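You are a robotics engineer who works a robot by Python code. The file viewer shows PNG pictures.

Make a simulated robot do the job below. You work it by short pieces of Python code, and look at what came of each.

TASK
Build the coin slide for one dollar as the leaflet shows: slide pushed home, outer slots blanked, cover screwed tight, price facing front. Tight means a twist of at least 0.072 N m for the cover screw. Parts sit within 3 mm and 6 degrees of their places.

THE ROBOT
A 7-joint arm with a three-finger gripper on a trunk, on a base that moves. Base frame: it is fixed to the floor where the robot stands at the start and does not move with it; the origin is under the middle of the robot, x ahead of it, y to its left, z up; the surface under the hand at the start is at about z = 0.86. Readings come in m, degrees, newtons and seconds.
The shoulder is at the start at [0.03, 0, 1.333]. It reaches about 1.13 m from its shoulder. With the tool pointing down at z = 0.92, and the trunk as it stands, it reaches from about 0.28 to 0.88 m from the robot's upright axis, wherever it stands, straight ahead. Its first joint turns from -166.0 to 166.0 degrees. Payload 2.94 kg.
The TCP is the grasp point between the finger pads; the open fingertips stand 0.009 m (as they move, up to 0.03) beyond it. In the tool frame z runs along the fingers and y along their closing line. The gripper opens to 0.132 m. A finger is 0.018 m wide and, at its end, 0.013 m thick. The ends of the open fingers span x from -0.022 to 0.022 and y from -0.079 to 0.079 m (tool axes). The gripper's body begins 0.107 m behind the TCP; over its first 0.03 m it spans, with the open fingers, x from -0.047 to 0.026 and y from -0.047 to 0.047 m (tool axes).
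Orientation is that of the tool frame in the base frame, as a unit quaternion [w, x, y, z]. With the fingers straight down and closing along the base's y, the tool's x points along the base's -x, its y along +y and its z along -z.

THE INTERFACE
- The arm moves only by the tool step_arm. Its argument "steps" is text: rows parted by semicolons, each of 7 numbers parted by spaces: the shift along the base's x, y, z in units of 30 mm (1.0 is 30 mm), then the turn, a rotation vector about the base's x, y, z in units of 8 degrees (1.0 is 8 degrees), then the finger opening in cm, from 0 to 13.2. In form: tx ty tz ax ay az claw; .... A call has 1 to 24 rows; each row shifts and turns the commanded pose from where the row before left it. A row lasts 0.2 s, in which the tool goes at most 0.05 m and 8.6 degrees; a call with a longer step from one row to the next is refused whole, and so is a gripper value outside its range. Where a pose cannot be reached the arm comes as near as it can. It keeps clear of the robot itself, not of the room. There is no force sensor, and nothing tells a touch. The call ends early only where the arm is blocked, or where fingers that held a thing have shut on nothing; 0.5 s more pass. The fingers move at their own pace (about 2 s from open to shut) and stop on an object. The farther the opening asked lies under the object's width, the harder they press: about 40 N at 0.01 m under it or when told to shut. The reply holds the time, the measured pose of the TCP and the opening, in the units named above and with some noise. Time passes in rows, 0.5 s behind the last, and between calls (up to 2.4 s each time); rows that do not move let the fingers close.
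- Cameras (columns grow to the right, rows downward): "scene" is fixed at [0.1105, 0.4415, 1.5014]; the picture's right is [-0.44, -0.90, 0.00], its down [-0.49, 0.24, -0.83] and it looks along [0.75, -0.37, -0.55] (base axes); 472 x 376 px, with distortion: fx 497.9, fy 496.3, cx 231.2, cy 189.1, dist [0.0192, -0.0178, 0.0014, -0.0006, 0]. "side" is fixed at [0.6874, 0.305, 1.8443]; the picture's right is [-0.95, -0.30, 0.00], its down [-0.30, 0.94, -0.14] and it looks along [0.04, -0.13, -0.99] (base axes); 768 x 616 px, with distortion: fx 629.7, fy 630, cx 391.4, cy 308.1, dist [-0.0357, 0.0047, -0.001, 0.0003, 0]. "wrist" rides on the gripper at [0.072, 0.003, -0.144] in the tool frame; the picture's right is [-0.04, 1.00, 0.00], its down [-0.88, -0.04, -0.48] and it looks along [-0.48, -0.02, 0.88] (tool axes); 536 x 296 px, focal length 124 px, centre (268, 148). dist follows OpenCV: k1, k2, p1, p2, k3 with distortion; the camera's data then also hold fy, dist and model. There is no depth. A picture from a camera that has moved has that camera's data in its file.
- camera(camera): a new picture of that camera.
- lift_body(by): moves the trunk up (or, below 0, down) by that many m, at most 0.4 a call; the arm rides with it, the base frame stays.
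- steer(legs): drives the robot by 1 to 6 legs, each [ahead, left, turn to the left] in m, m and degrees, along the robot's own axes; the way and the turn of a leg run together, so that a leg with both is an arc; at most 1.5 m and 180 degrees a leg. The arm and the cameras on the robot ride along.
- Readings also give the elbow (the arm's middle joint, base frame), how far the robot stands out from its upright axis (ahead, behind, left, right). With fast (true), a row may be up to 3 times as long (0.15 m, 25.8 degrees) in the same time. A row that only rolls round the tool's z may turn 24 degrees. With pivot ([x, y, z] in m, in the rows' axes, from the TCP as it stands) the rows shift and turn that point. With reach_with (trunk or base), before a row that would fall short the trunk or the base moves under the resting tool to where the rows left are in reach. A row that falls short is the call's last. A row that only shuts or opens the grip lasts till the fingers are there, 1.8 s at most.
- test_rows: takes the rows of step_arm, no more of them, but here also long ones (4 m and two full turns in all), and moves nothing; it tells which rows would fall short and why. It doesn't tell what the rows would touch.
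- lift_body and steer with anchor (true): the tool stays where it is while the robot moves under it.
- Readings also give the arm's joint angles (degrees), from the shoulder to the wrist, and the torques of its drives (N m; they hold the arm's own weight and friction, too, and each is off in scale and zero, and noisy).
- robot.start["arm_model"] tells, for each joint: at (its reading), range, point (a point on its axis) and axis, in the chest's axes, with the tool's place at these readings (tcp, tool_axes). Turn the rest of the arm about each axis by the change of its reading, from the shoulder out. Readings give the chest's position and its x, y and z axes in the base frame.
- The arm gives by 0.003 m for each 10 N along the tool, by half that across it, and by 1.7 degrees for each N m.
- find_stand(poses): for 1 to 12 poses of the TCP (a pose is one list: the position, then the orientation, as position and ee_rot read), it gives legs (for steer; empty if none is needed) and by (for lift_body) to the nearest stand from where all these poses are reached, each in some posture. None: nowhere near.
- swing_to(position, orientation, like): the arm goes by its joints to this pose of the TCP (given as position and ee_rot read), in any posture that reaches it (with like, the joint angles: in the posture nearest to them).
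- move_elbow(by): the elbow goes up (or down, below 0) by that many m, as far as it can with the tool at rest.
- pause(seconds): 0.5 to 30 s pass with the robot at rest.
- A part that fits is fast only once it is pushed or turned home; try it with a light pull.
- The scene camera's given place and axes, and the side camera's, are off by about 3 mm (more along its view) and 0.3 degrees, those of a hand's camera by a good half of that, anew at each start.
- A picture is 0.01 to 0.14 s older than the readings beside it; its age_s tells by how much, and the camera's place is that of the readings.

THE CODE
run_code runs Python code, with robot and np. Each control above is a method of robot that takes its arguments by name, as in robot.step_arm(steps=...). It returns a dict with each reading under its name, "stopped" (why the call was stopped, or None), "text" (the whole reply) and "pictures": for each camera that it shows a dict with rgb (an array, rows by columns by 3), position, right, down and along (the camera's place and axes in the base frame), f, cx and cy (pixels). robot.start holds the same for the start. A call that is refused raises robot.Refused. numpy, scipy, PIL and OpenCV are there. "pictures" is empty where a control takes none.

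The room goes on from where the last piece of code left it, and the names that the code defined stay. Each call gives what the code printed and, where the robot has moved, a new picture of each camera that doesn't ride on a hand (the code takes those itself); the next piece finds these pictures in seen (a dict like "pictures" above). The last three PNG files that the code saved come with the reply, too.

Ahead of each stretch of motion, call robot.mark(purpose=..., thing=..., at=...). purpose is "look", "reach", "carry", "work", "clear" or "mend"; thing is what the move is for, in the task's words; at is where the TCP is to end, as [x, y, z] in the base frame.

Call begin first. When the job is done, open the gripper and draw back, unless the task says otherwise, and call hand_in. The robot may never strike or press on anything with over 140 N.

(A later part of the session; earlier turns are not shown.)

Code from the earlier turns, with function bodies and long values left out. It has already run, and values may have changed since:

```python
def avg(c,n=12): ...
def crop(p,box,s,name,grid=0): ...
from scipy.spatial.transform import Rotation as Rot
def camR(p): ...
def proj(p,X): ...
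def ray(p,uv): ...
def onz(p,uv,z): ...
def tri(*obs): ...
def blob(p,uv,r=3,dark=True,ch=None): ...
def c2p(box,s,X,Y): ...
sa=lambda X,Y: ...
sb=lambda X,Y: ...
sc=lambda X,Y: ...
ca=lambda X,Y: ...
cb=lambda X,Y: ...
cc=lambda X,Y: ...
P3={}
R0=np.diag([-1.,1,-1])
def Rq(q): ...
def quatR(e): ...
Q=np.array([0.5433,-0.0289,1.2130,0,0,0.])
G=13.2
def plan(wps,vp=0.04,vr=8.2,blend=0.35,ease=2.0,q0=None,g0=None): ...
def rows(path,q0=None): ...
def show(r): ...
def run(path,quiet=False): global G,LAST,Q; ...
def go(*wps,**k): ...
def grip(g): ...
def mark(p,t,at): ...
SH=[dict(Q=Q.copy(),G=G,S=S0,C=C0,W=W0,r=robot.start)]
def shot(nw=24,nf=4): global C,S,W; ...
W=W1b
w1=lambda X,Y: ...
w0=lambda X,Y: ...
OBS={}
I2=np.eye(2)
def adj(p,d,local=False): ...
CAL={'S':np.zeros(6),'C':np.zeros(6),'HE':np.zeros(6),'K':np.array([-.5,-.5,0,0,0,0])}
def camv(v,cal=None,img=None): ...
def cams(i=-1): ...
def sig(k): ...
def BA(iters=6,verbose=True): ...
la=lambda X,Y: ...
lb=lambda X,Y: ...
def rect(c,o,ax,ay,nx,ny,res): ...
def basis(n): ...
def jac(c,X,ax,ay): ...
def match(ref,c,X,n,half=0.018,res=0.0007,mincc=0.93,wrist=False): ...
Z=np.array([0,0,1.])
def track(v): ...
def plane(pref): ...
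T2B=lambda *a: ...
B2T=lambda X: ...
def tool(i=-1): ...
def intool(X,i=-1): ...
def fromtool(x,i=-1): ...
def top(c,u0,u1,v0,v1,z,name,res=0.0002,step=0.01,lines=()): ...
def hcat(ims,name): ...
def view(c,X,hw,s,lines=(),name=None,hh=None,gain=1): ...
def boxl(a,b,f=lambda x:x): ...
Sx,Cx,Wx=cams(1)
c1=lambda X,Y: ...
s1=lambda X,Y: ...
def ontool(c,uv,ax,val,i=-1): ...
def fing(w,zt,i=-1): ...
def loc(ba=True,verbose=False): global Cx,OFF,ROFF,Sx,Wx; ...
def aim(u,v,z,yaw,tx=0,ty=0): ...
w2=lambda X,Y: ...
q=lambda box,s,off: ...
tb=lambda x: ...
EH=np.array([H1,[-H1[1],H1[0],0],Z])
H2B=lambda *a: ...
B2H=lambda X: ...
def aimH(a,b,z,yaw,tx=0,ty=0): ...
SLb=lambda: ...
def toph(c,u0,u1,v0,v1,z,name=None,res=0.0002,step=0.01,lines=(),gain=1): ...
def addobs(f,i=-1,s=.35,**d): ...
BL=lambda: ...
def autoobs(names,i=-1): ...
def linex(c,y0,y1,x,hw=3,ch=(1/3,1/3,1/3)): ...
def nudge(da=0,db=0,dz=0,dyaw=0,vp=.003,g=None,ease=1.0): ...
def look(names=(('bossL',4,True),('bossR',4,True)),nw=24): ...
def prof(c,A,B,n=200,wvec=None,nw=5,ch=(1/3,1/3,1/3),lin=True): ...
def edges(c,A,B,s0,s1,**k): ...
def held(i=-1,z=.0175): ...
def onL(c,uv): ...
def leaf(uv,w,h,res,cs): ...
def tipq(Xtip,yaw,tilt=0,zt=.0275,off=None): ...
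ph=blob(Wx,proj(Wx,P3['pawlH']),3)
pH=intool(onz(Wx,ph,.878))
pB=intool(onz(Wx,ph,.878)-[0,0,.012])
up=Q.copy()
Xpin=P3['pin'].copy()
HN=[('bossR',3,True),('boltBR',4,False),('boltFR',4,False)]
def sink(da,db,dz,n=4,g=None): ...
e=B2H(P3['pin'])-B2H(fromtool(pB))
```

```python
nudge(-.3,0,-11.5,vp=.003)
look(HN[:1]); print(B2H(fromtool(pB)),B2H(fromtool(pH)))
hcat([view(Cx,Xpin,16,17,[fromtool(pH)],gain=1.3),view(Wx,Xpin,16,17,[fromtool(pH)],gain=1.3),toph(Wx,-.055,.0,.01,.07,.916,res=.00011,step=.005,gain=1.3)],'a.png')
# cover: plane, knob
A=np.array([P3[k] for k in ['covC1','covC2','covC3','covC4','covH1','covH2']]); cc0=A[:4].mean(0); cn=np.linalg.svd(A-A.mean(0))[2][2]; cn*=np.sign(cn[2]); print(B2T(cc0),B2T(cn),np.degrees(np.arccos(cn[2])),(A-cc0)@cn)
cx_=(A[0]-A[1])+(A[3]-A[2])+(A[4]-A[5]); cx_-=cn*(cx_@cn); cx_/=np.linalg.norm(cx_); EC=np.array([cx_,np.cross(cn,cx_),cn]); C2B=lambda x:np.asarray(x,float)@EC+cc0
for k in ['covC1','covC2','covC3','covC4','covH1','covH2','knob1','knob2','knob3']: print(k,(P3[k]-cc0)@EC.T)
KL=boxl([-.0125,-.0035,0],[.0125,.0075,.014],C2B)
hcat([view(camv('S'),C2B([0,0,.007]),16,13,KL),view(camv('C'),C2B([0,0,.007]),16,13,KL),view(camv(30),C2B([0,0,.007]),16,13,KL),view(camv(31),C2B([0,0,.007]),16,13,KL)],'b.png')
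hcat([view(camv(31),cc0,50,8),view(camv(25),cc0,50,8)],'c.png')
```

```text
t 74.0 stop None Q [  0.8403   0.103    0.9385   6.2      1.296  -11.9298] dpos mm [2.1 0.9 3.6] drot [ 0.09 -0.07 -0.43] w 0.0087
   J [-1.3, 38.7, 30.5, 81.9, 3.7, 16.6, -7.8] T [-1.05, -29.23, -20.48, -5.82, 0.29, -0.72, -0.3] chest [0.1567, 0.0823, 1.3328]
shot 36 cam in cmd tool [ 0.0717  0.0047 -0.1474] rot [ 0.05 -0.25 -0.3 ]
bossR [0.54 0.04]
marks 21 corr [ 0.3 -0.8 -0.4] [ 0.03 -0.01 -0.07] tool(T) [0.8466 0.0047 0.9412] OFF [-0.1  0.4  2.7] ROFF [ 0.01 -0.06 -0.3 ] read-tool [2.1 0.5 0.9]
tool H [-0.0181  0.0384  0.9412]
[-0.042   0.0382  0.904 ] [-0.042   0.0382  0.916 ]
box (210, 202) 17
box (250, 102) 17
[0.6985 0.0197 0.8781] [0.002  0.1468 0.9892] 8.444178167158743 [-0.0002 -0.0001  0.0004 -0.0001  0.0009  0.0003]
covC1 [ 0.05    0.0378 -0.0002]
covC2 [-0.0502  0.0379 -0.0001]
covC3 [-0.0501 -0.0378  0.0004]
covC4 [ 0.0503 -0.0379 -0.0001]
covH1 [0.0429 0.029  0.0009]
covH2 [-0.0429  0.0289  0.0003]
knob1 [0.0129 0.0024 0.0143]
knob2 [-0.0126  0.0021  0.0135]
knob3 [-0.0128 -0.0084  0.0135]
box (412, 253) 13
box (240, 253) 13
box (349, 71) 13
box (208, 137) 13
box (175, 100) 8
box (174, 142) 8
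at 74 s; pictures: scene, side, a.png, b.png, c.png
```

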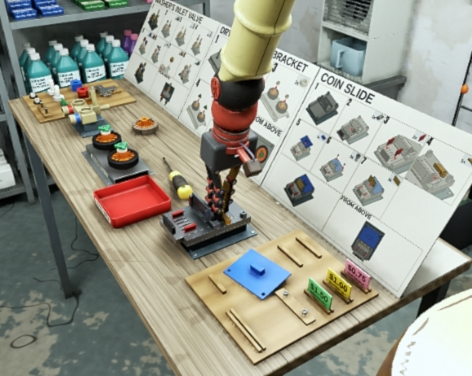

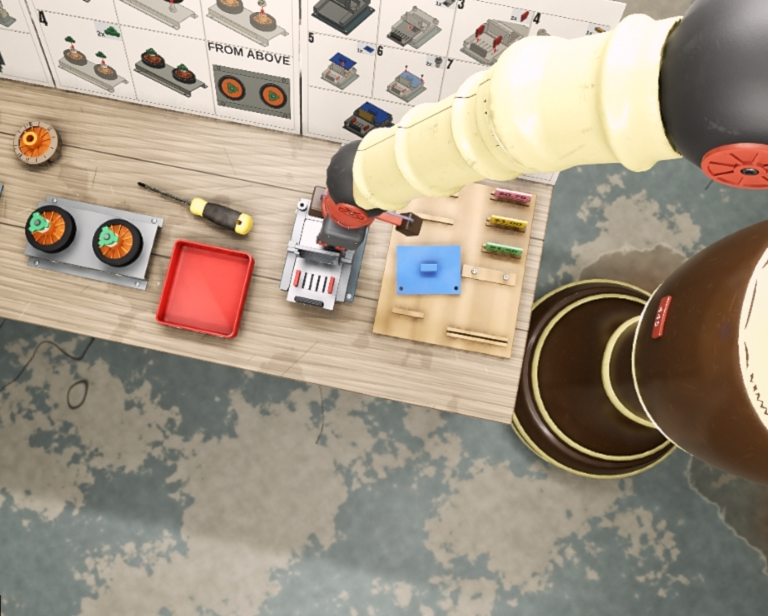

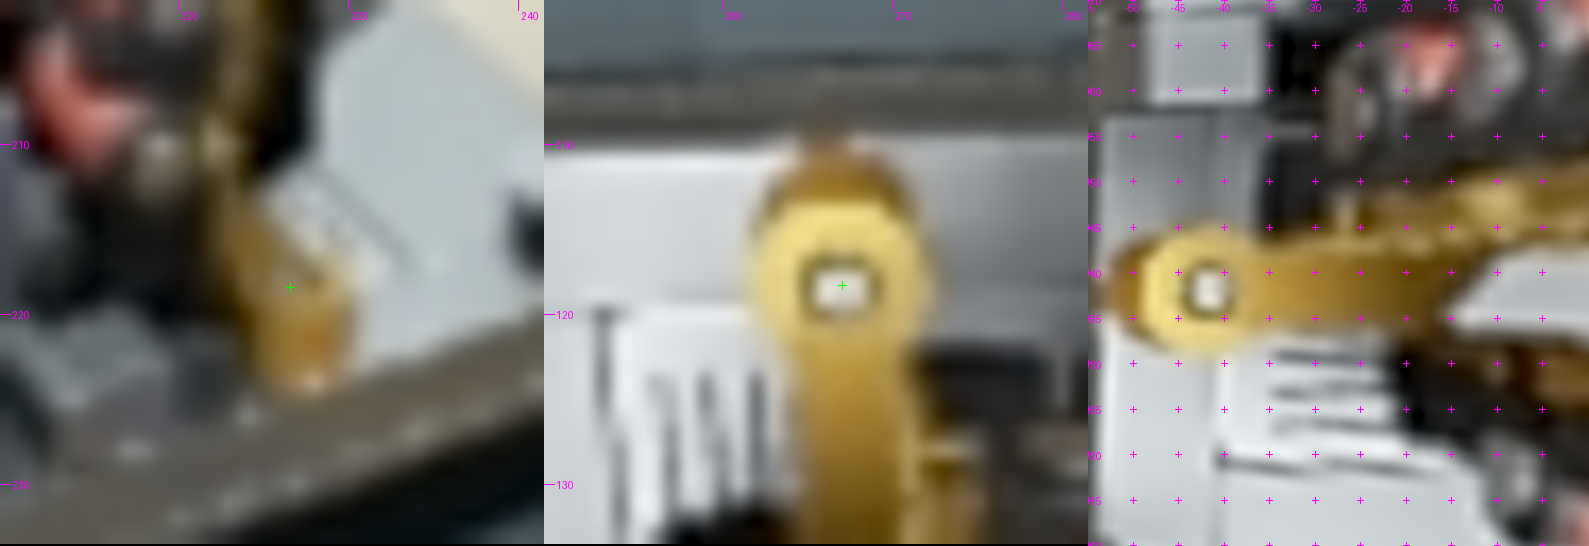

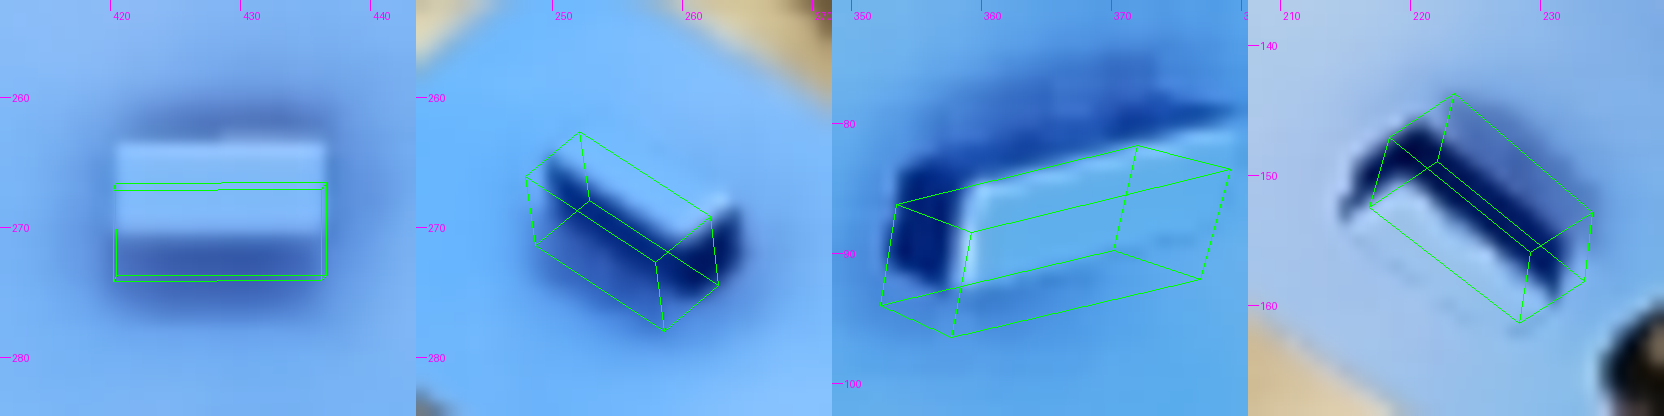

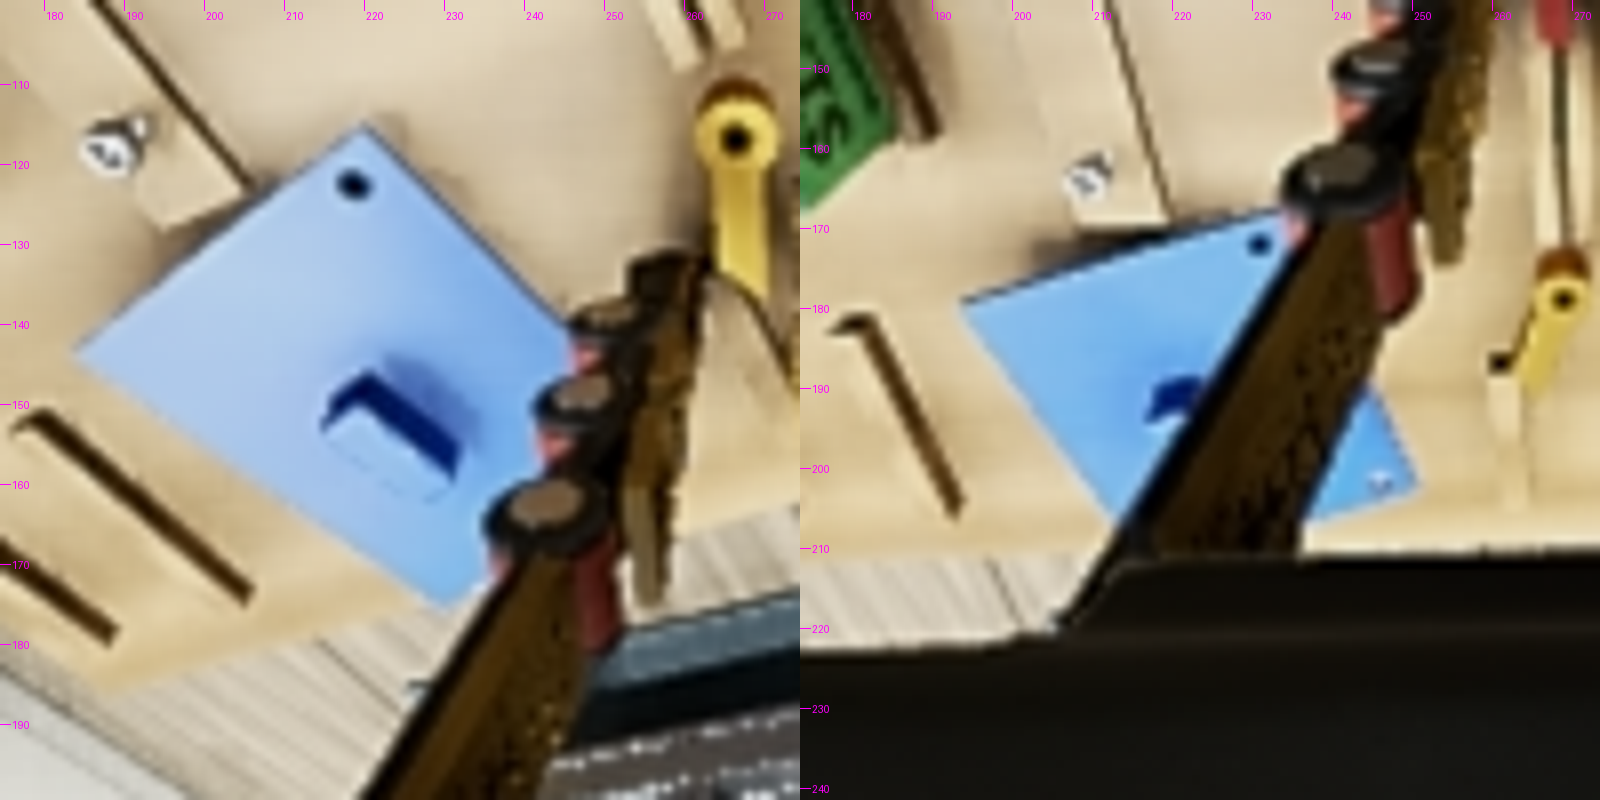

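```python
def R2q(R,p,near=0):
    n=-R[:,2]; ax=np.cross(Z,n); s=np.linalg.norm(ax); tv=ax/s*np.arctan2(s,n[2]) if s>1e-9 else np.zeros(3)
    M=Rot.from_rotvec(-tv).as_matrix()@R@R0; yaw=np.degrees(np.arctan2(M[1,0],M[0,0])); yaw+=360*round((near-yaw)/360)
    return np.array([*p,yaw,*np.degrees(tv[:2])])
Rc=np.c_[EC[1],EC[0],-EC[2]]; OFF=np.array([-.0005,0,.0002])
qc=lambda h:R2q(Rc,C2B([0,.0035,.0315+h])-OFF); print(qc(0))
t=Q.copy(); t[2]+=.0022; t2=t.copy(); t2[2]+=.036
P=plan([(t2,None,.012),(qc(.06),3.7),(qc(.017),None,.015)],blend=.45,q0=t,g0=1.5)
print(len(P),robot.test_rows(steps=rows(P,t))['text'])
mark('clear','pawl',t2); run([(t,0),(t,1.5)])
mark('reach','cover',qc(0)); run(P)
look([('covH1',3,True),('covH2',3,True)]); print((fromtool([0,0,.029])-cc0)@EC.T)
KL=boxl([-.0125,-.0085,0],[.0125,.0025,.014],C2B); Xk=C2B([0,-.003,.01])
hcat([view(Cx,Xk,25,11,gain=1.3),view(Wx,Xk,25,11,KL,gain=1.3),toph(Sx,-.055,.0,.01,.07,.916,res=.00011,step=.005)],'a.png')
crop(W,(150,60,380,200),7,'b.png',10)
```

```text
[  0.6904   0.1089   0.9086 -72.3931  -8.3989  -0.8729]
17 every row is in reach
t 74.9 stop None Q [  0.8403   0.103    0.9407   6.2      1.296  -11.9298] dpos mm [ 0.6 -1.1  0.4] drot [-0.04 -0.07 -0.32] w 0.0148
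   J [-1.3, 38.6, 30.5, 82.1, 3.5, 16.5, -7.7] T [-0.98, -32.8, -22.05, -6.52, 0.03, -0.9, -0.13] chest [0.157, 0.082, 1.3313]
t 78.7 stop None Q [  0.6902   0.1114   0.9254 -72.3931  -8.3989  -0.8729] dpos mm [ 0.1  0.8 -1.7] drot [-0.1   0.09 -0.57] w 0.0368
   J [-7.8, 27.1, 43.4, 89.5, -23.4, 21.7, 102.5] T [0.0, -26.48, -20.36, -4.73, 0.07, -0.22, -0.24] chest [0.1569, 0.0839, 1.3325]
shot 37 cam in cmd tool [ 0.0724  0.004  -0.1435] rot [-0.24  0.04 -0.38]
covH1 [-0.46  0.33]
covH2 [-0.03  0.47]
marks 4 corr [0.2 0.6 0.6] [ 0.06 -0.    0.02] tool(T) [0.6988 0.0312 0.925 ] OFF [ 0.2  1.1 -0.4] ROFF [ 0.01  0.14 -0.31] read-tool [-0.1 -0.3 -1.3]
tool H [-0.1662  0.0631  0.925 ]
[0.0009 0.0044 0.019 ]
box (232, 242) 11
box (242, 112) 11
at 79 s; pictures: scene, side, a.png, b.png
```

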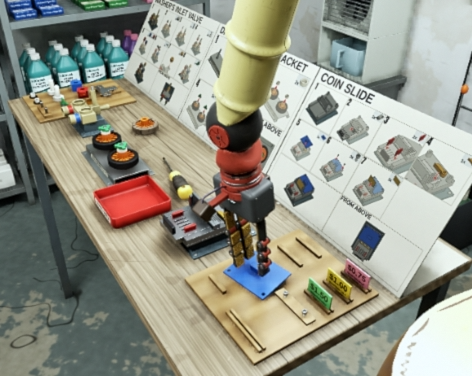

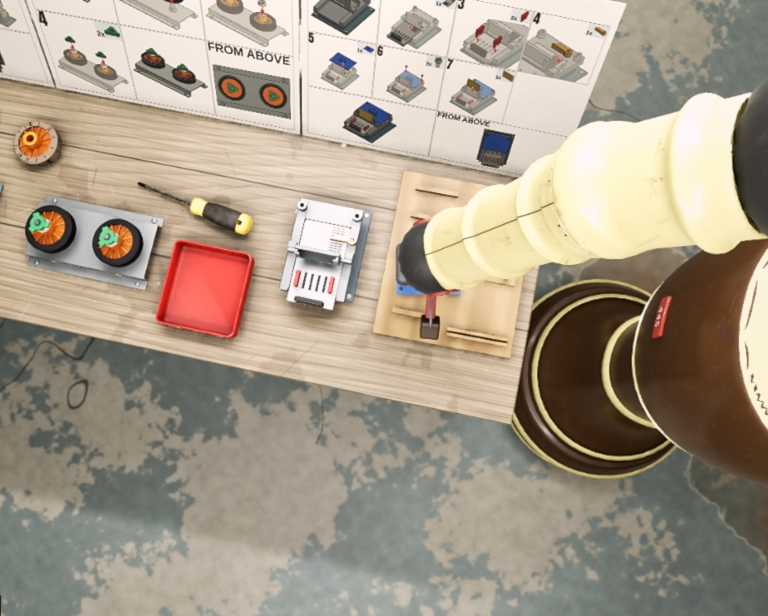

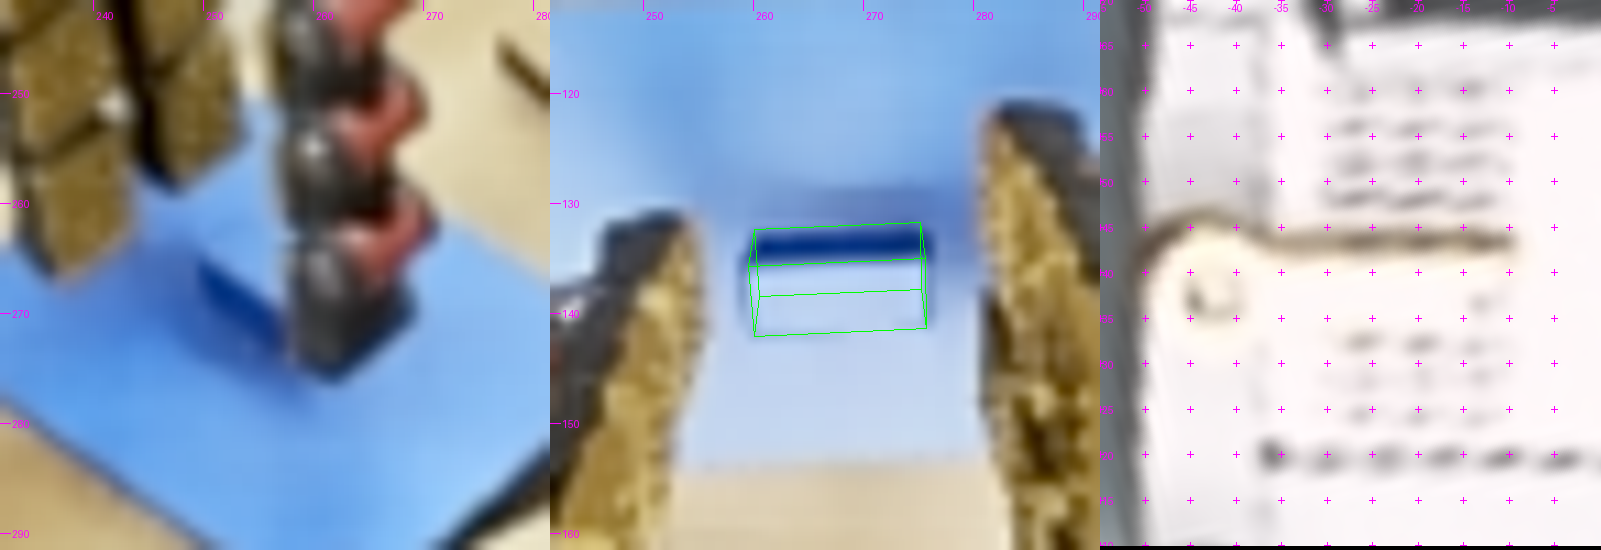

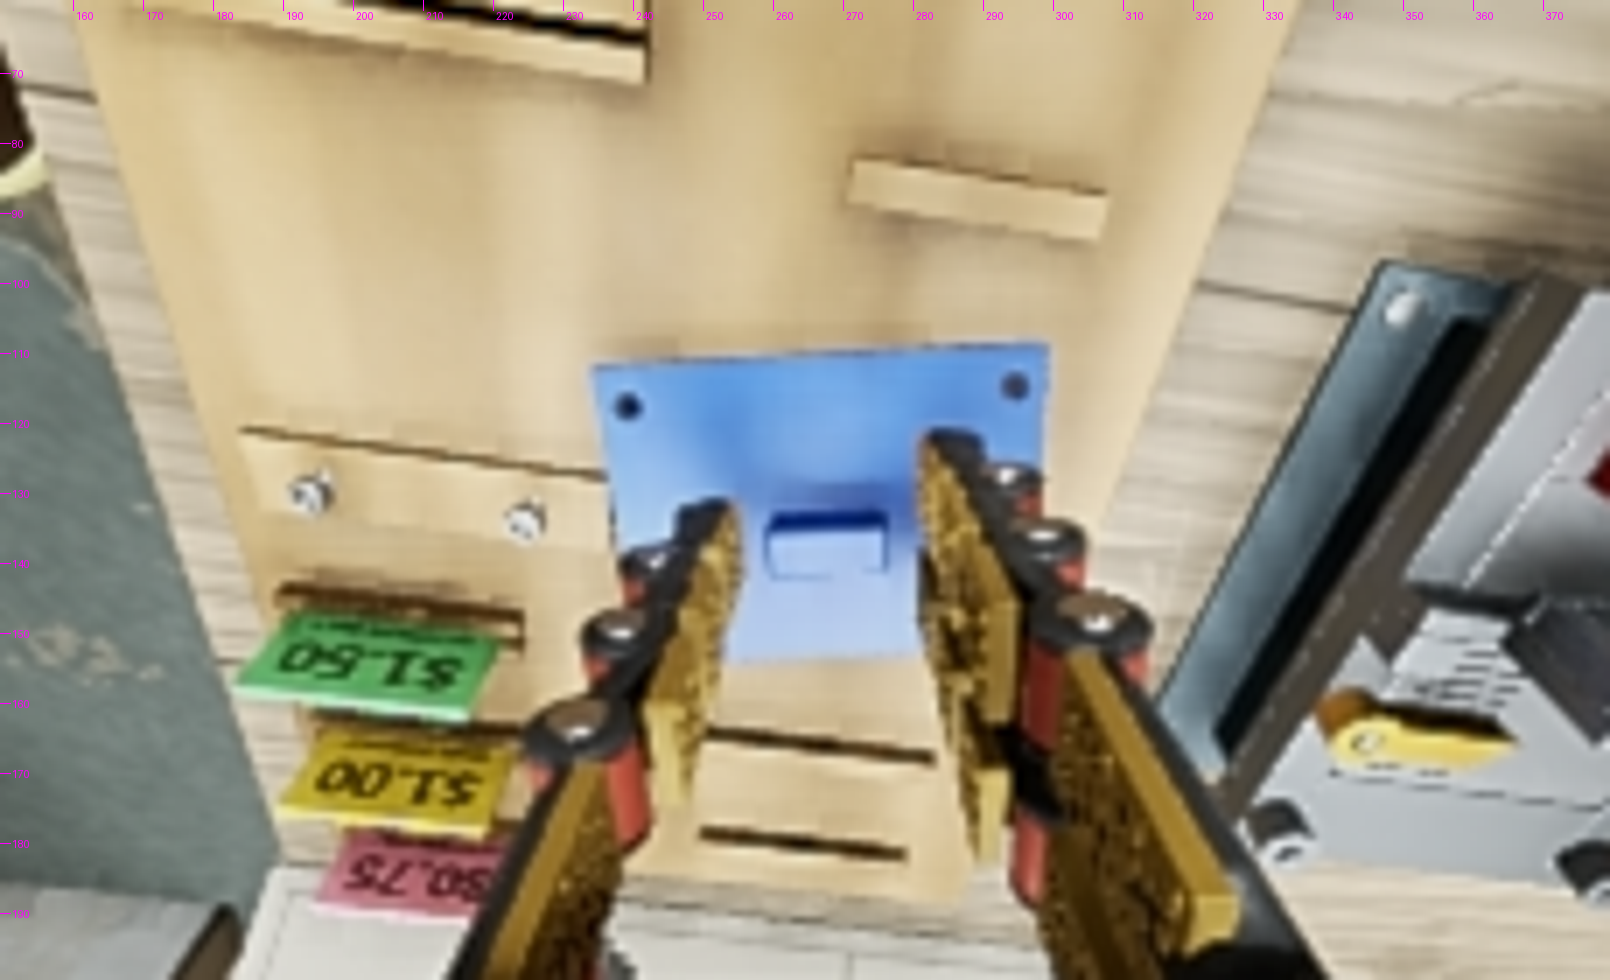

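```python
addobs(q((150,60),7,0),covC2=(591,366),covC1=(1050,343),scr1=(523,523),scr2=(308,497),boltFR=(1402,308),bossR=(1291,851)); loc()
t=Q.copy(); t[:3]+=C2B([0,.0033,.003])-fromtool([0,0,.029]); t[3]+=.3
go((t,None),vp=.008,ease=1.5); grip(1.4)
shot(); loc(); IG=len(SH)-1
hs=[blob(Wx,proj(Wx,P3[k]),3) for k in('covH1','covH2')]; print([h-proj(Wx,P3[k]) for h,k in zip(hs,('covH1','covH2'))]); print((fromtool([0,0,.029])-cc0)@EC.T)
hcat([view(Cx,Xk,40,10,gain=1.3),view(Wx,Xk,40,10,KL,gain=1.3)],'a.png')
```

```text
marks 4 corr [0.1 0.6 0.7] [ 0.06 -0.01  0.04] tool(T) [0.6988 0.0311 0.925 ] OFF [ 0.2  1.  -0.4] ROFF [ 0.01  0.13 -0.29] read-tool [-0.1 -0.2 -1.3]
t 79.8 stop None Q [  0.6899   0.1078   0.9097 -72.0931  -8.3989  -0.8729] dpos mm [ 0.4  0.3 -1.5] drot [-0.19  0.15 -0.3 ] w 0.0368
   J [-7.3, 28.7, 44.3, 88.2, -24.7, 20.6, 103.0] T [-0.76, -28.18, -20.52, -4.11, -0.08, -0.23, -0.17] chest [0.1573, 0.0837, 1.3325]
t 81.0 stop None Q [  0.6899   0.1078   0.9097 -72.0931  -8.3989  -0.8729] dpos mm [1.6 0.2 0.1] drot [-0.19  0.15 -0.3 ] w 0.0278
   J [-7.3, 28.7, 44.2, 88.1, -24.6, 20.8, 102.9] T [-0.11, -27.32, -20.51, -4.49, 0.02, -0.16, -0.23] chest [0.1572, 0.0838, 1.3325]
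shot 38 cam in cmd tool [ 0.0726  0.0049 -0.1442] rot [-0.33  0.09 -0.36]
marks 2 corr [ 0.3  0.  -0.2] [0.02 0.02 0.03] tool(T) [0.6988 0.0272 0.9092] OFF [ 1.   0.7 -0.4] ROFF [-0.12  0.21 -0.28] read-tool [ 0.6 -0.6  0.6]
[array([ 0.2317, -0.3236]), array([ 0.2834, -0.4377])]
[0.0006 0.0028 0.0029]
box (217, 227) 10
box (227, 100) 10
at 81 s; pictures: scene, side, a.png
```

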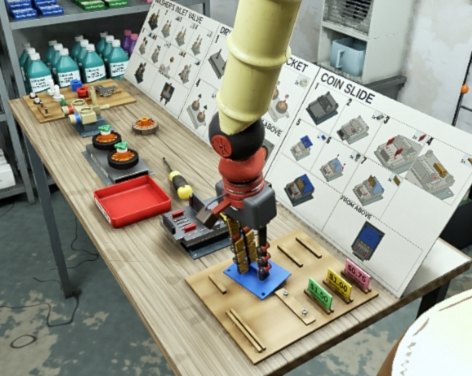

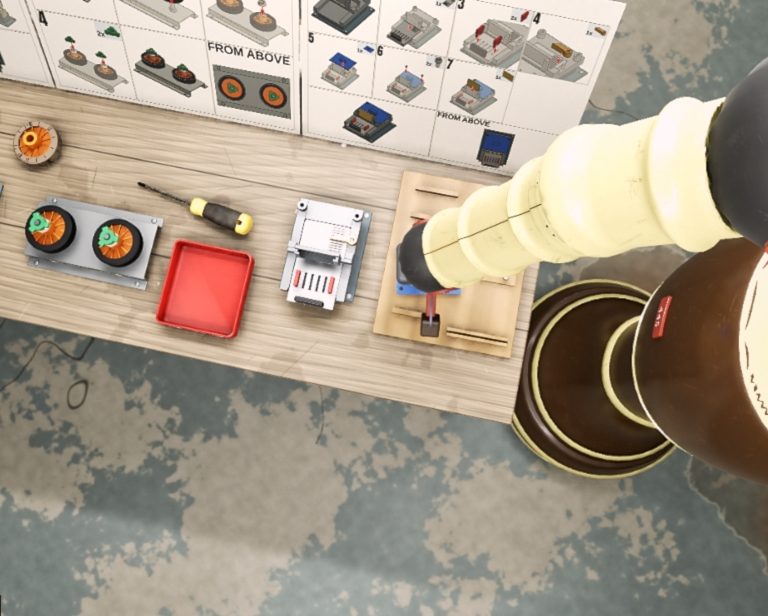

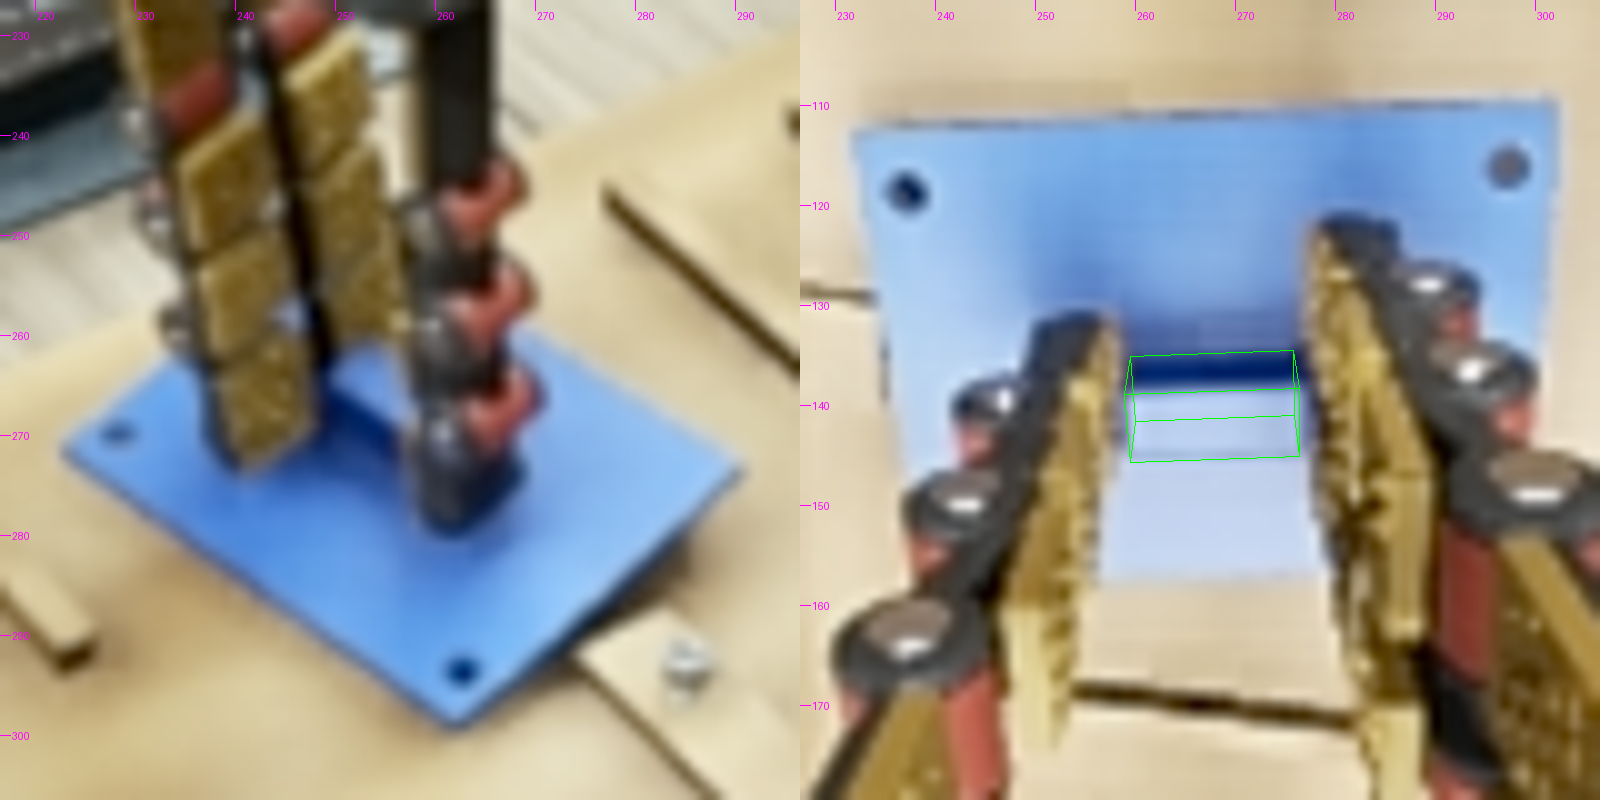

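```python
for k,h in zip(('covH1','covH2'),hs): OBS[IG,k]=(h,I2/.2)
loc()
def onplane(c,uv,p0,n): v=ray(c,uv); return c['position']+v*((p0-c['position'])@n)/(v@n)
hT=np.array([intool(onplane(Wx,h,cc0,cn)) for h in hs]); print(hT,np.linalg.norm(hT[0]-hT[1]),'normal in tool',cn@tool()[1])
hm=hT.mean(0); Xb=(P3['bossL']+P3['bossR'])/2
up=Q.copy(); up[2]+=.022; up[3]+=4
OFF=np.array([.0001,-.0002,.0002])
end=tipq(Xb+[0,0,.036]-.003*EH[1],96.2,0,hm); mid=up+(end-up)*.3; mid[2]=.978
P=plan([(up,None,.014),(mid,None),(end,None)],blend=.45,vr=8.3,ease=1.5); print(len(P),robot.test_rows(steps=rows(P[:24]))['text'])
mark('carry','cover',tipq(Xb+[0,0,.003],96.2,0,hm)); run(P)
look(); 
crop(W,(180,70,360,190),8,'b.png',10)
hcat([view(Cx,Xb+[0,.02,.02],45,9,gain=1.3),view(Sx,Xb+[0,.02,.02],45,9)],'a.png')
```

```text
marks 2 corr [ 0.2 -0.3  0.3] [0.01 0.07 0.1 ] tool(T) [0.6987 0.027  0.9097] OFF [0.9 0.5 0. ] ROFF [-0.14  0.26 -0.21] read-tool [ 0.8 -0.3  0.1]
[[ 0.0263  0.0428  0.032 ]
 [ 0.0264 -0.0433  0.0325]] 0.08611957529452197 normal in tool [-0.0008 -0.0055 -1.    ]
23 every row is in reach
t 86.3 stop None Q [ 0.86    0.0906  0.9864 96.2     0.      0.    ] dpos mm [ 0.5  0.5 -0.8] drot [-0.15 -0.17 -0.04] w 0.0278
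   J [-0.7, 45.0, 19.6, 75.7, -0.2, 39.4, -95.1] T [-0.24, -36.58, -21.84, -9.19, 0.09, -0.17, -0.15] chest [0.1574, 0.0822, 1.3318]
shot 39 cam in cmd tool [ 0.0725  0.0032 -0.1435] rot [-0.1   0.03 -0.24]
bossL [ 2.02 -5.13]
bossR [5.02 3.73]
marks 32 corr [0.2 0.5 0.4] [ 0.07 -0.01  0.07] tool(T) [ 0.8649 -0.011   0.9856] OFF [ 0.2 -0.6 -0.7] ROFF [-0.23 -0.03 -0.09] read-tool [ 0.2  1.1 -0. ]
tool H [0.0004 0.023  0.9856]
box (177, 150) 9
box (278, 173) 9
at 86 s; pictures: scene, side, b.png, a.png
```

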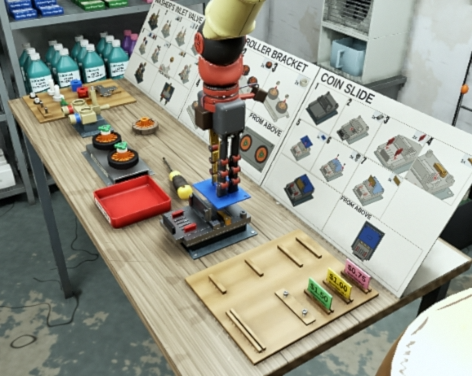

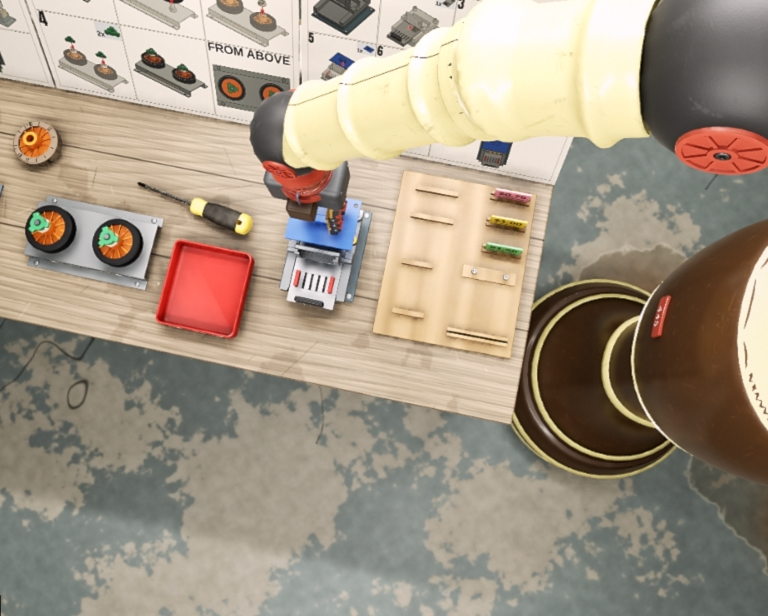

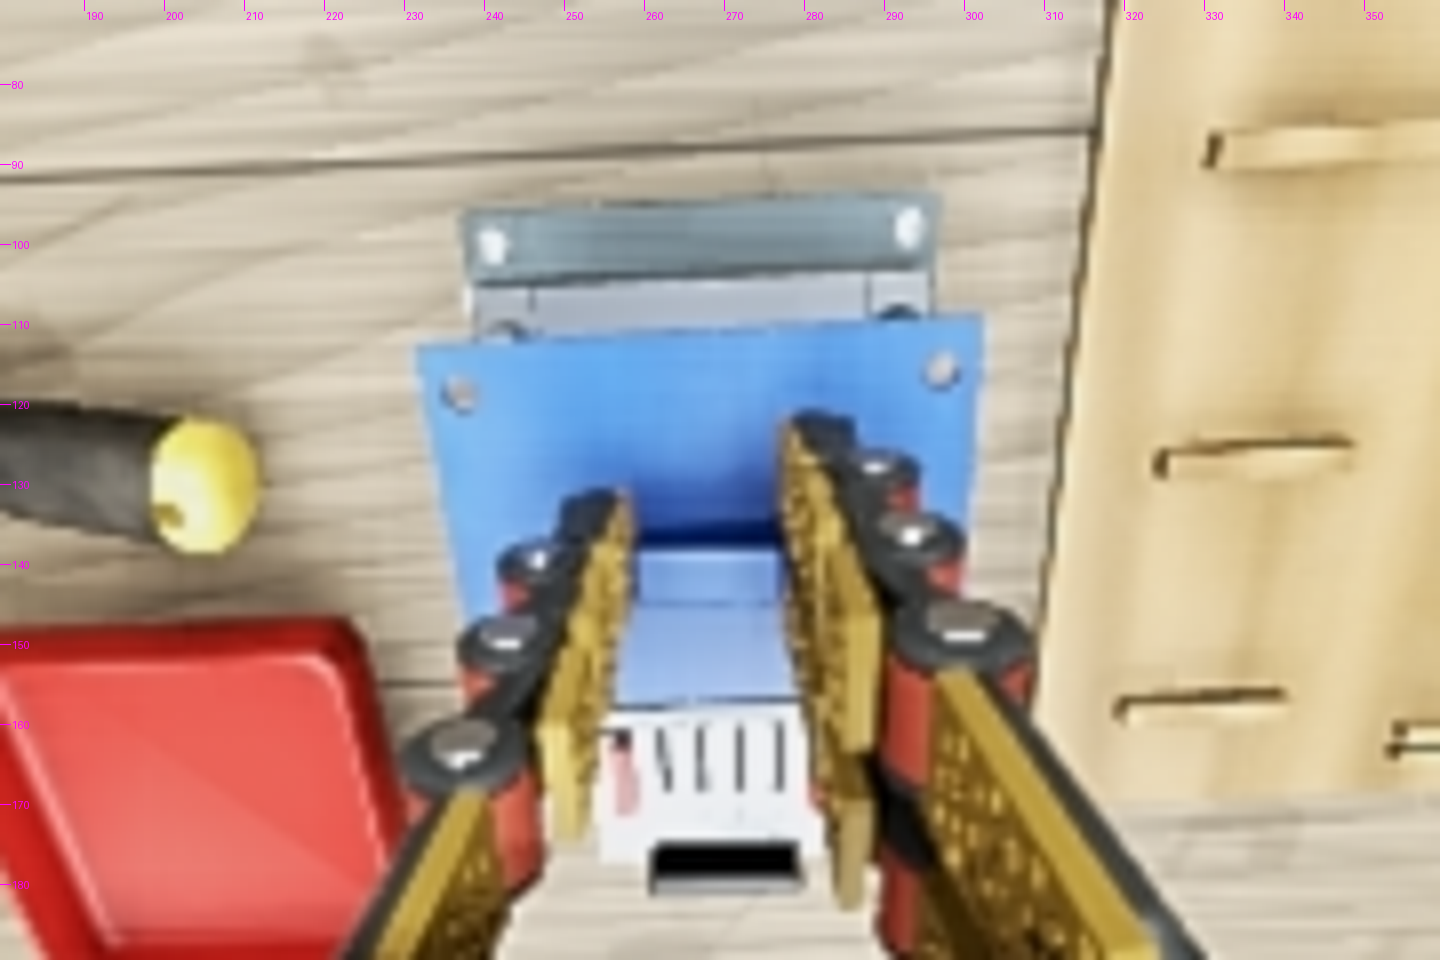

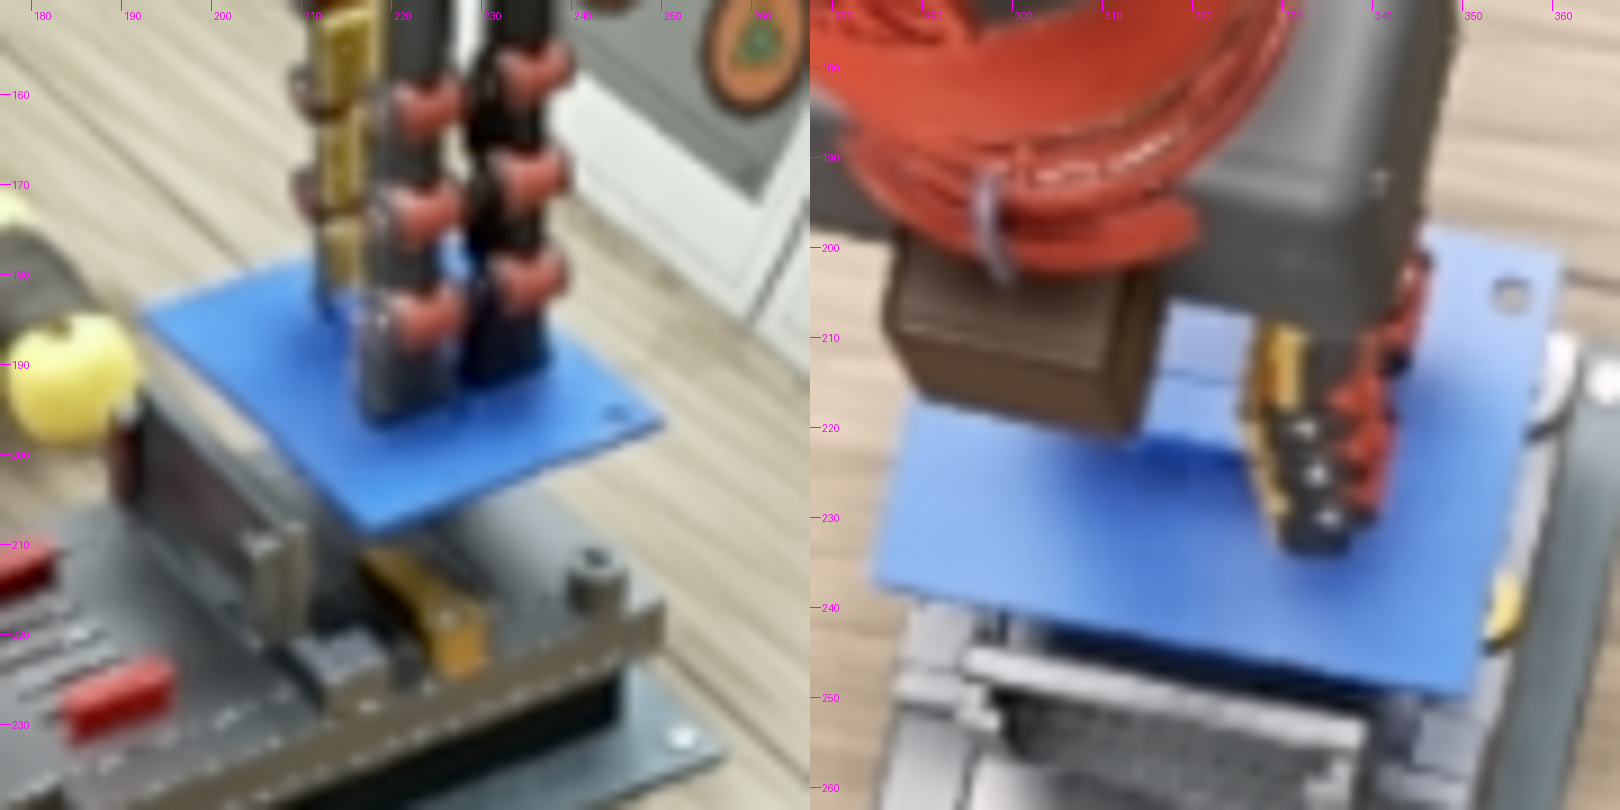

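```python
i=len(SH)-1
OBS.pop((i,'bossL')); OBS.pop((i,'bossR'))
P3['boltBL']=onz(Wx,q((180,70),8,0)(491,245),.865); autoobs([('boltBL',4,False),('boltBR',4,False)]); autoobs([('boltBL',3,False)],6); loc()
hs2=[blob(Wx,h,3,False,ch=(1,0,-1)) for h in hs]; print(np.array(hs2)-hs)
print(B2H(fromtool(hT)),B2H(P3['bossR']),B2H(P3['bossL']))
print('side hole',B2H(onz(Sx,blob(Sx,proj(Sx,fromtool(hT[0])),3,True,ch=(0,0,1)),fromtool(hT[0])[2])))
e=Xb-fromtool(hm); t=Q.copy(); t[:3]+=e+[0,0,.0045]; t1=t.copy(); t1[:3]+=[0,0,.005]-.0025*EH[1]
go((t1,None,.012),(t,None,.003),ease=1.5)
BN=[('boltBL',4,False),('boltBR',4,False)]
look(BN); print(B2H(fromtool(hT)))
hcat([view(Wx,fromtool(hT[1]),12,22),view(Wx,fromtool(hT[0]),12,22),view(Sx,fromtool(hT[0]),12,22)],'b.png')
hcat([view(Cx,Xb+[0,.02,.0],45,9,gain=1.3),view(Sx,Xb+[0,.02,.0],45,9)],'a.png')
```

```text
boltBL [0.19 0.13]
boltBR [-0.11  0.3 ]
boltBL [ 0.36 -0.07]
marks 32 corr [0.1 0.4 0.4] [ 0.08 -0.01  0.08] tool(T) [ 0.8648 -0.011   0.9856] OFF [ 0.2 -0.6 -0.7] ROFF [-0.22 -0.04 -0.09] read-tool [ 0.3  1.2 -0. ]
[[-0.0438 -0.7243]
 [-0.13   -0.0206]]
[[-0.0424 -0.0035  0.9537]
 [ 0.0437 -0.0035  0.9533]] [-0.0424  0.      0.9182] [0.0437 0.0001 0.9184]
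side hole [-0.0415 -0.0051  0.9537]
t 87.6 stop None Q [ 0.8597  0.0941  0.9557 96.2     0.      0.    ] dpos mm [ 2.2 -1.  -0.1] drot [-0.15 -0.17 -0.2 ] w 0.0278
   J [-1.0, 47.6, 20.2, 74.4, -0.2, 37.4, -94.8] T [-0.94, -36.06, -23.81, -8.03, 0.0, -0.13, -0.18] chest [0.1578, 0.0821, 1.3318]
shot 40 cam in cmd tool [ 0.0721  0.0032 -0.1437] rot [-0.09 -0.06 -0.22]
boltBL [0.58 0.12]
boltBR [0.01 0.23]
marks 31 corr [ 0.5 -0.2  0.6] [ 0.02  0.01 -0.  ] tool(T) [ 0.8654 -0.0079  0.9553] OFF [ 0.8 -1.  -0.4] ROFF [-0.27 -0.1  -0.15] read-tool [ 1.4 -0.   0.3]
tool H [0.0009 0.0261 0.9553]
[[-0.0419 -0.0004  0.9233]
 [ 0.0443 -0.0005  0.923 ]]
box (225, 106) 22
box (285, 104) 22
box (344, 202) 22
box (177, 158) 9
box (279, 177) 9
at 88 s; pictures: scene, side, b.png, a.png
```

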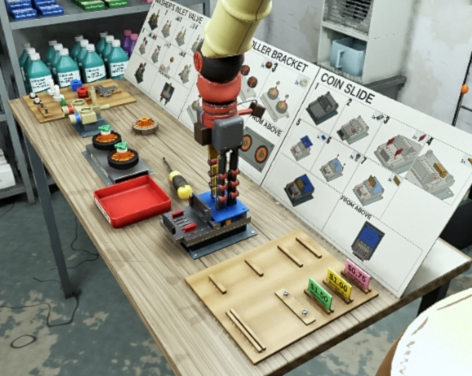

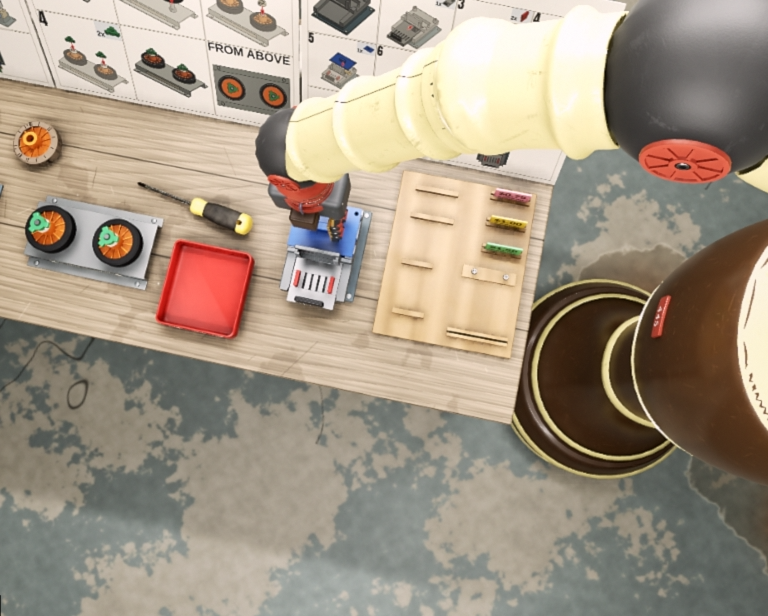

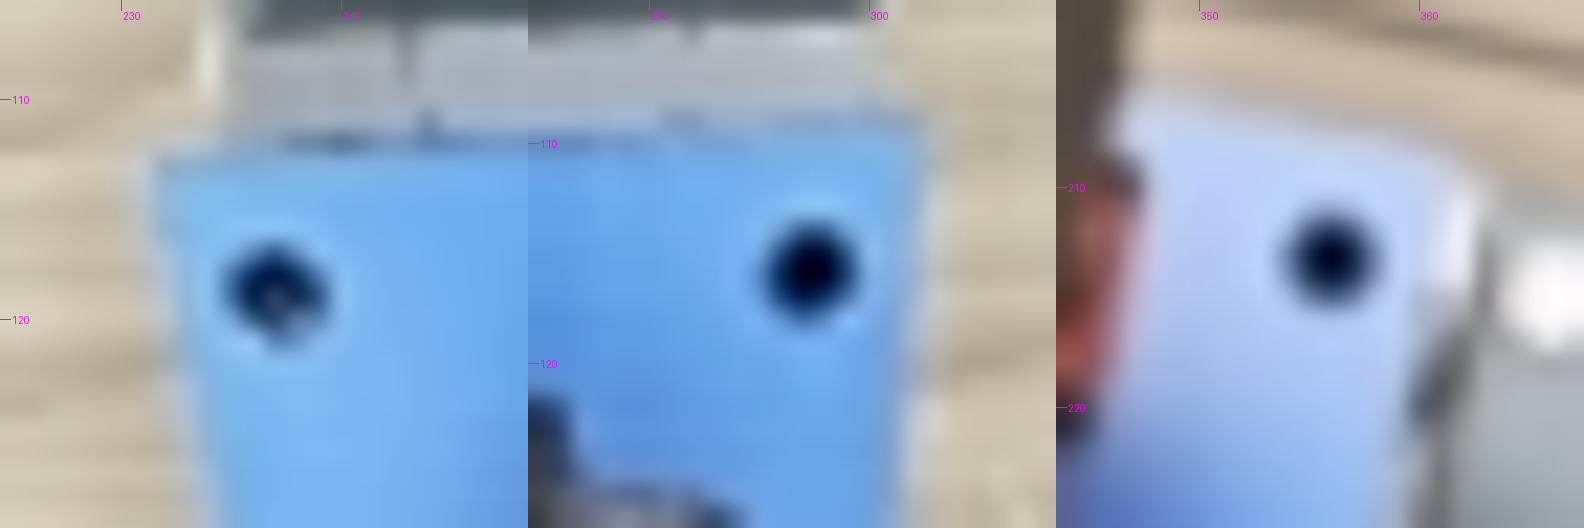

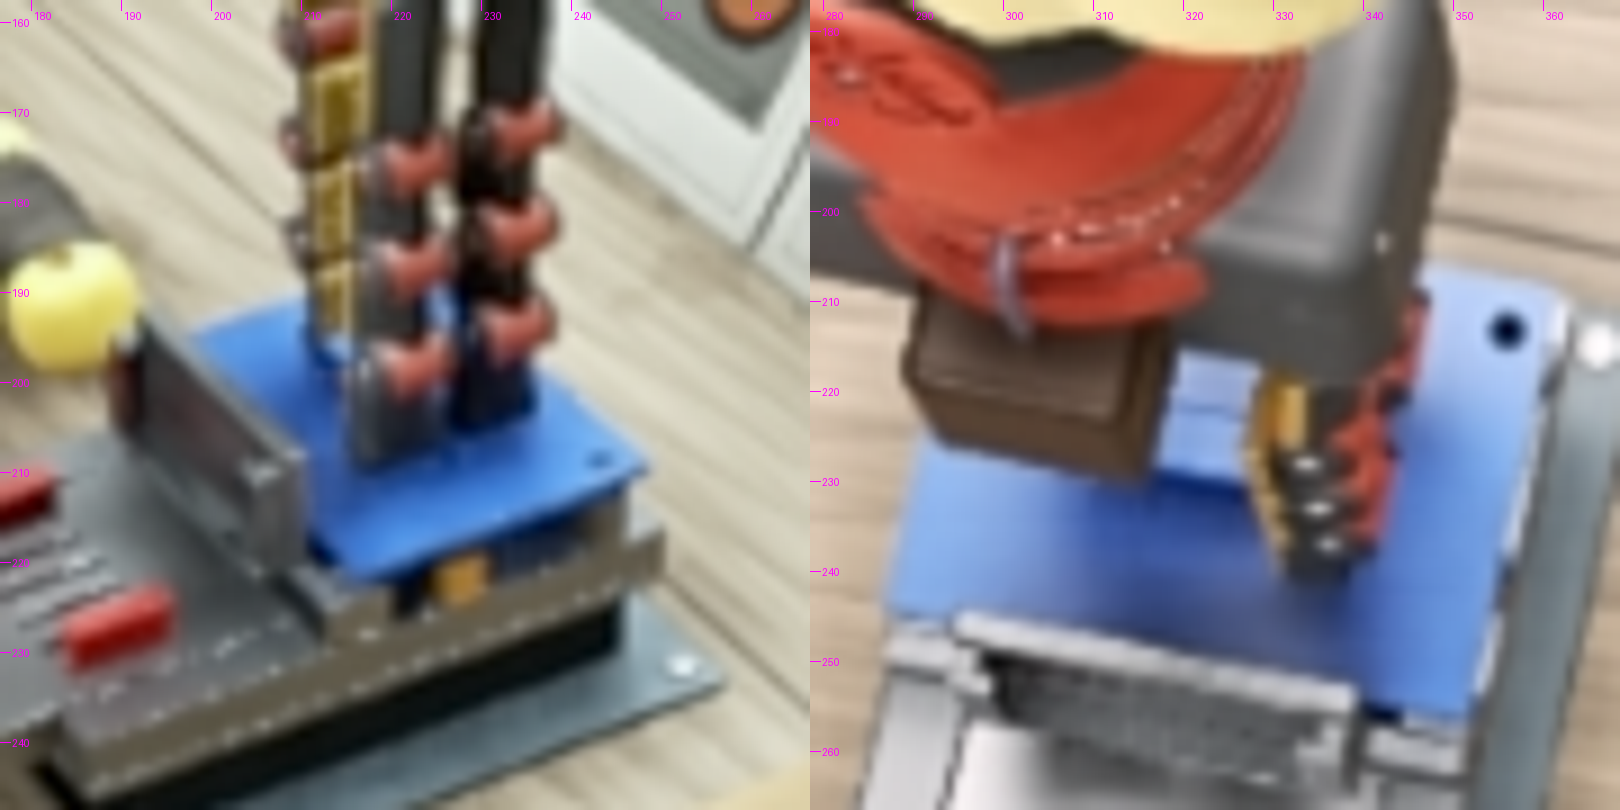

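```python
for k in('HE','S','C'): print(k,(CAL[k][:3]*1e3).round(1),np.degrees(CAL[k][3:]).round(2))
print(CAL['K'][:3],plane('T'))
for k in ['pin','bossL','bossR','railFRo','boltBR','scr1','scr2','yelA','yelB']: print(k,B2H(P3[k]))
sh=lambda:B2H(onz(Sx,blob(Sx,proj(Sx,fromtool(hT[0])),3),fromtool(hT[0])[2]))
print('side hole',sh())
sink(-.6,.5,-3.6); look(BN); print(B2H(fromtool(hT)),'side hole',sh())
hcat([view(Wx,fromtool(hT[1]),12,22),view(Wx,fromtool(hT[0]),12,22),view(Sx,fromtool(hT[0]),12,22)],'b.png')
hcat([view(Cx,Xb+[0,.02,.0],45,9,gain=1.3),view(Sx,Xb+[0,.02,.0],45,9)],'a.png')
```

```text
HE [-0.9 -0.9 -1.1] [ 0.14 -0.03 -0.01]
S [1.4 1.9 4.5] [ 0.05  0.14 -0.13]
C [0.1 0.  0.9] [-0.25  0.04  0.11]
[-0.5201 -0.5896 -0.0139] (52, array([0.9874, 0.1144, 0.8608]), array([-0.0003,  0.0003,  1.    ]), np.float64(0.00022933846001449274))
pin [-0.0423  0.0381  0.9172]
bossL [0.0437 0.0001 0.9184]
bossR [-0.0424  0.      0.9182]
railFRo [-0.0495  0.1321  0.9058]
boltBR [-0.0515 -0.018   0.8658]
scr1 [-0.2366  0.0395  0.8813]
scr2 [-0.2867  0.0387  0.8814]
yelA [-0.2451 -0.0463  0.9055]
yelB [-0.3012 -0.0473  0.9048]
side hole [-0.0415 -0.0016  0.9233]
t 88.7 stop None Q [ 0.859   0.0946  0.9521 96.2     0.      0.    ] dpos mm [ 1.9 -0.3  0.9] drot [-0.23 -0.26 -0.04] w 0.0278
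   J [-1.0, 47.7, 20.4, 74.4, -0.3, 36.9, -94.7] T [0.04, -33.74, -22.81, -7.19, 0.02, -0.02, -0.2] chest [0.1574, 0.0821, 1.3319]
shot 41 cam in cmd tool [ 0.0726  0.0033 -0.1465] rot [-0.06 -0.12 -0.13]
boltBL [ 0.27 -0.18]
boltBR [0.47 0.01]
marks 31 corr [ 0.2  0.5 -1. ] [-0.06 -0.09 -0.03] tool(T) [ 0.8649 -0.0073  0.9527] OFF [ 0.8 -0.9  0.7] ROFF [-0.32 -0.27 -0.09] read-tool [1.  0.7 0.3]
tool H [0.0004 0.0267 0.9527]
[[-0.0423  0.0001  0.9207]
 [ 0.0438  0.0001  0.9206]] side hole [-0.0417 -0.0009  0.9207]
box (225, 106) 22
box (285, 104) 22
box (344, 203) 22
box (177, 158) 9
box (279, 177) 9
at 89 s; pictures: scene, side, b.png, a.png
```

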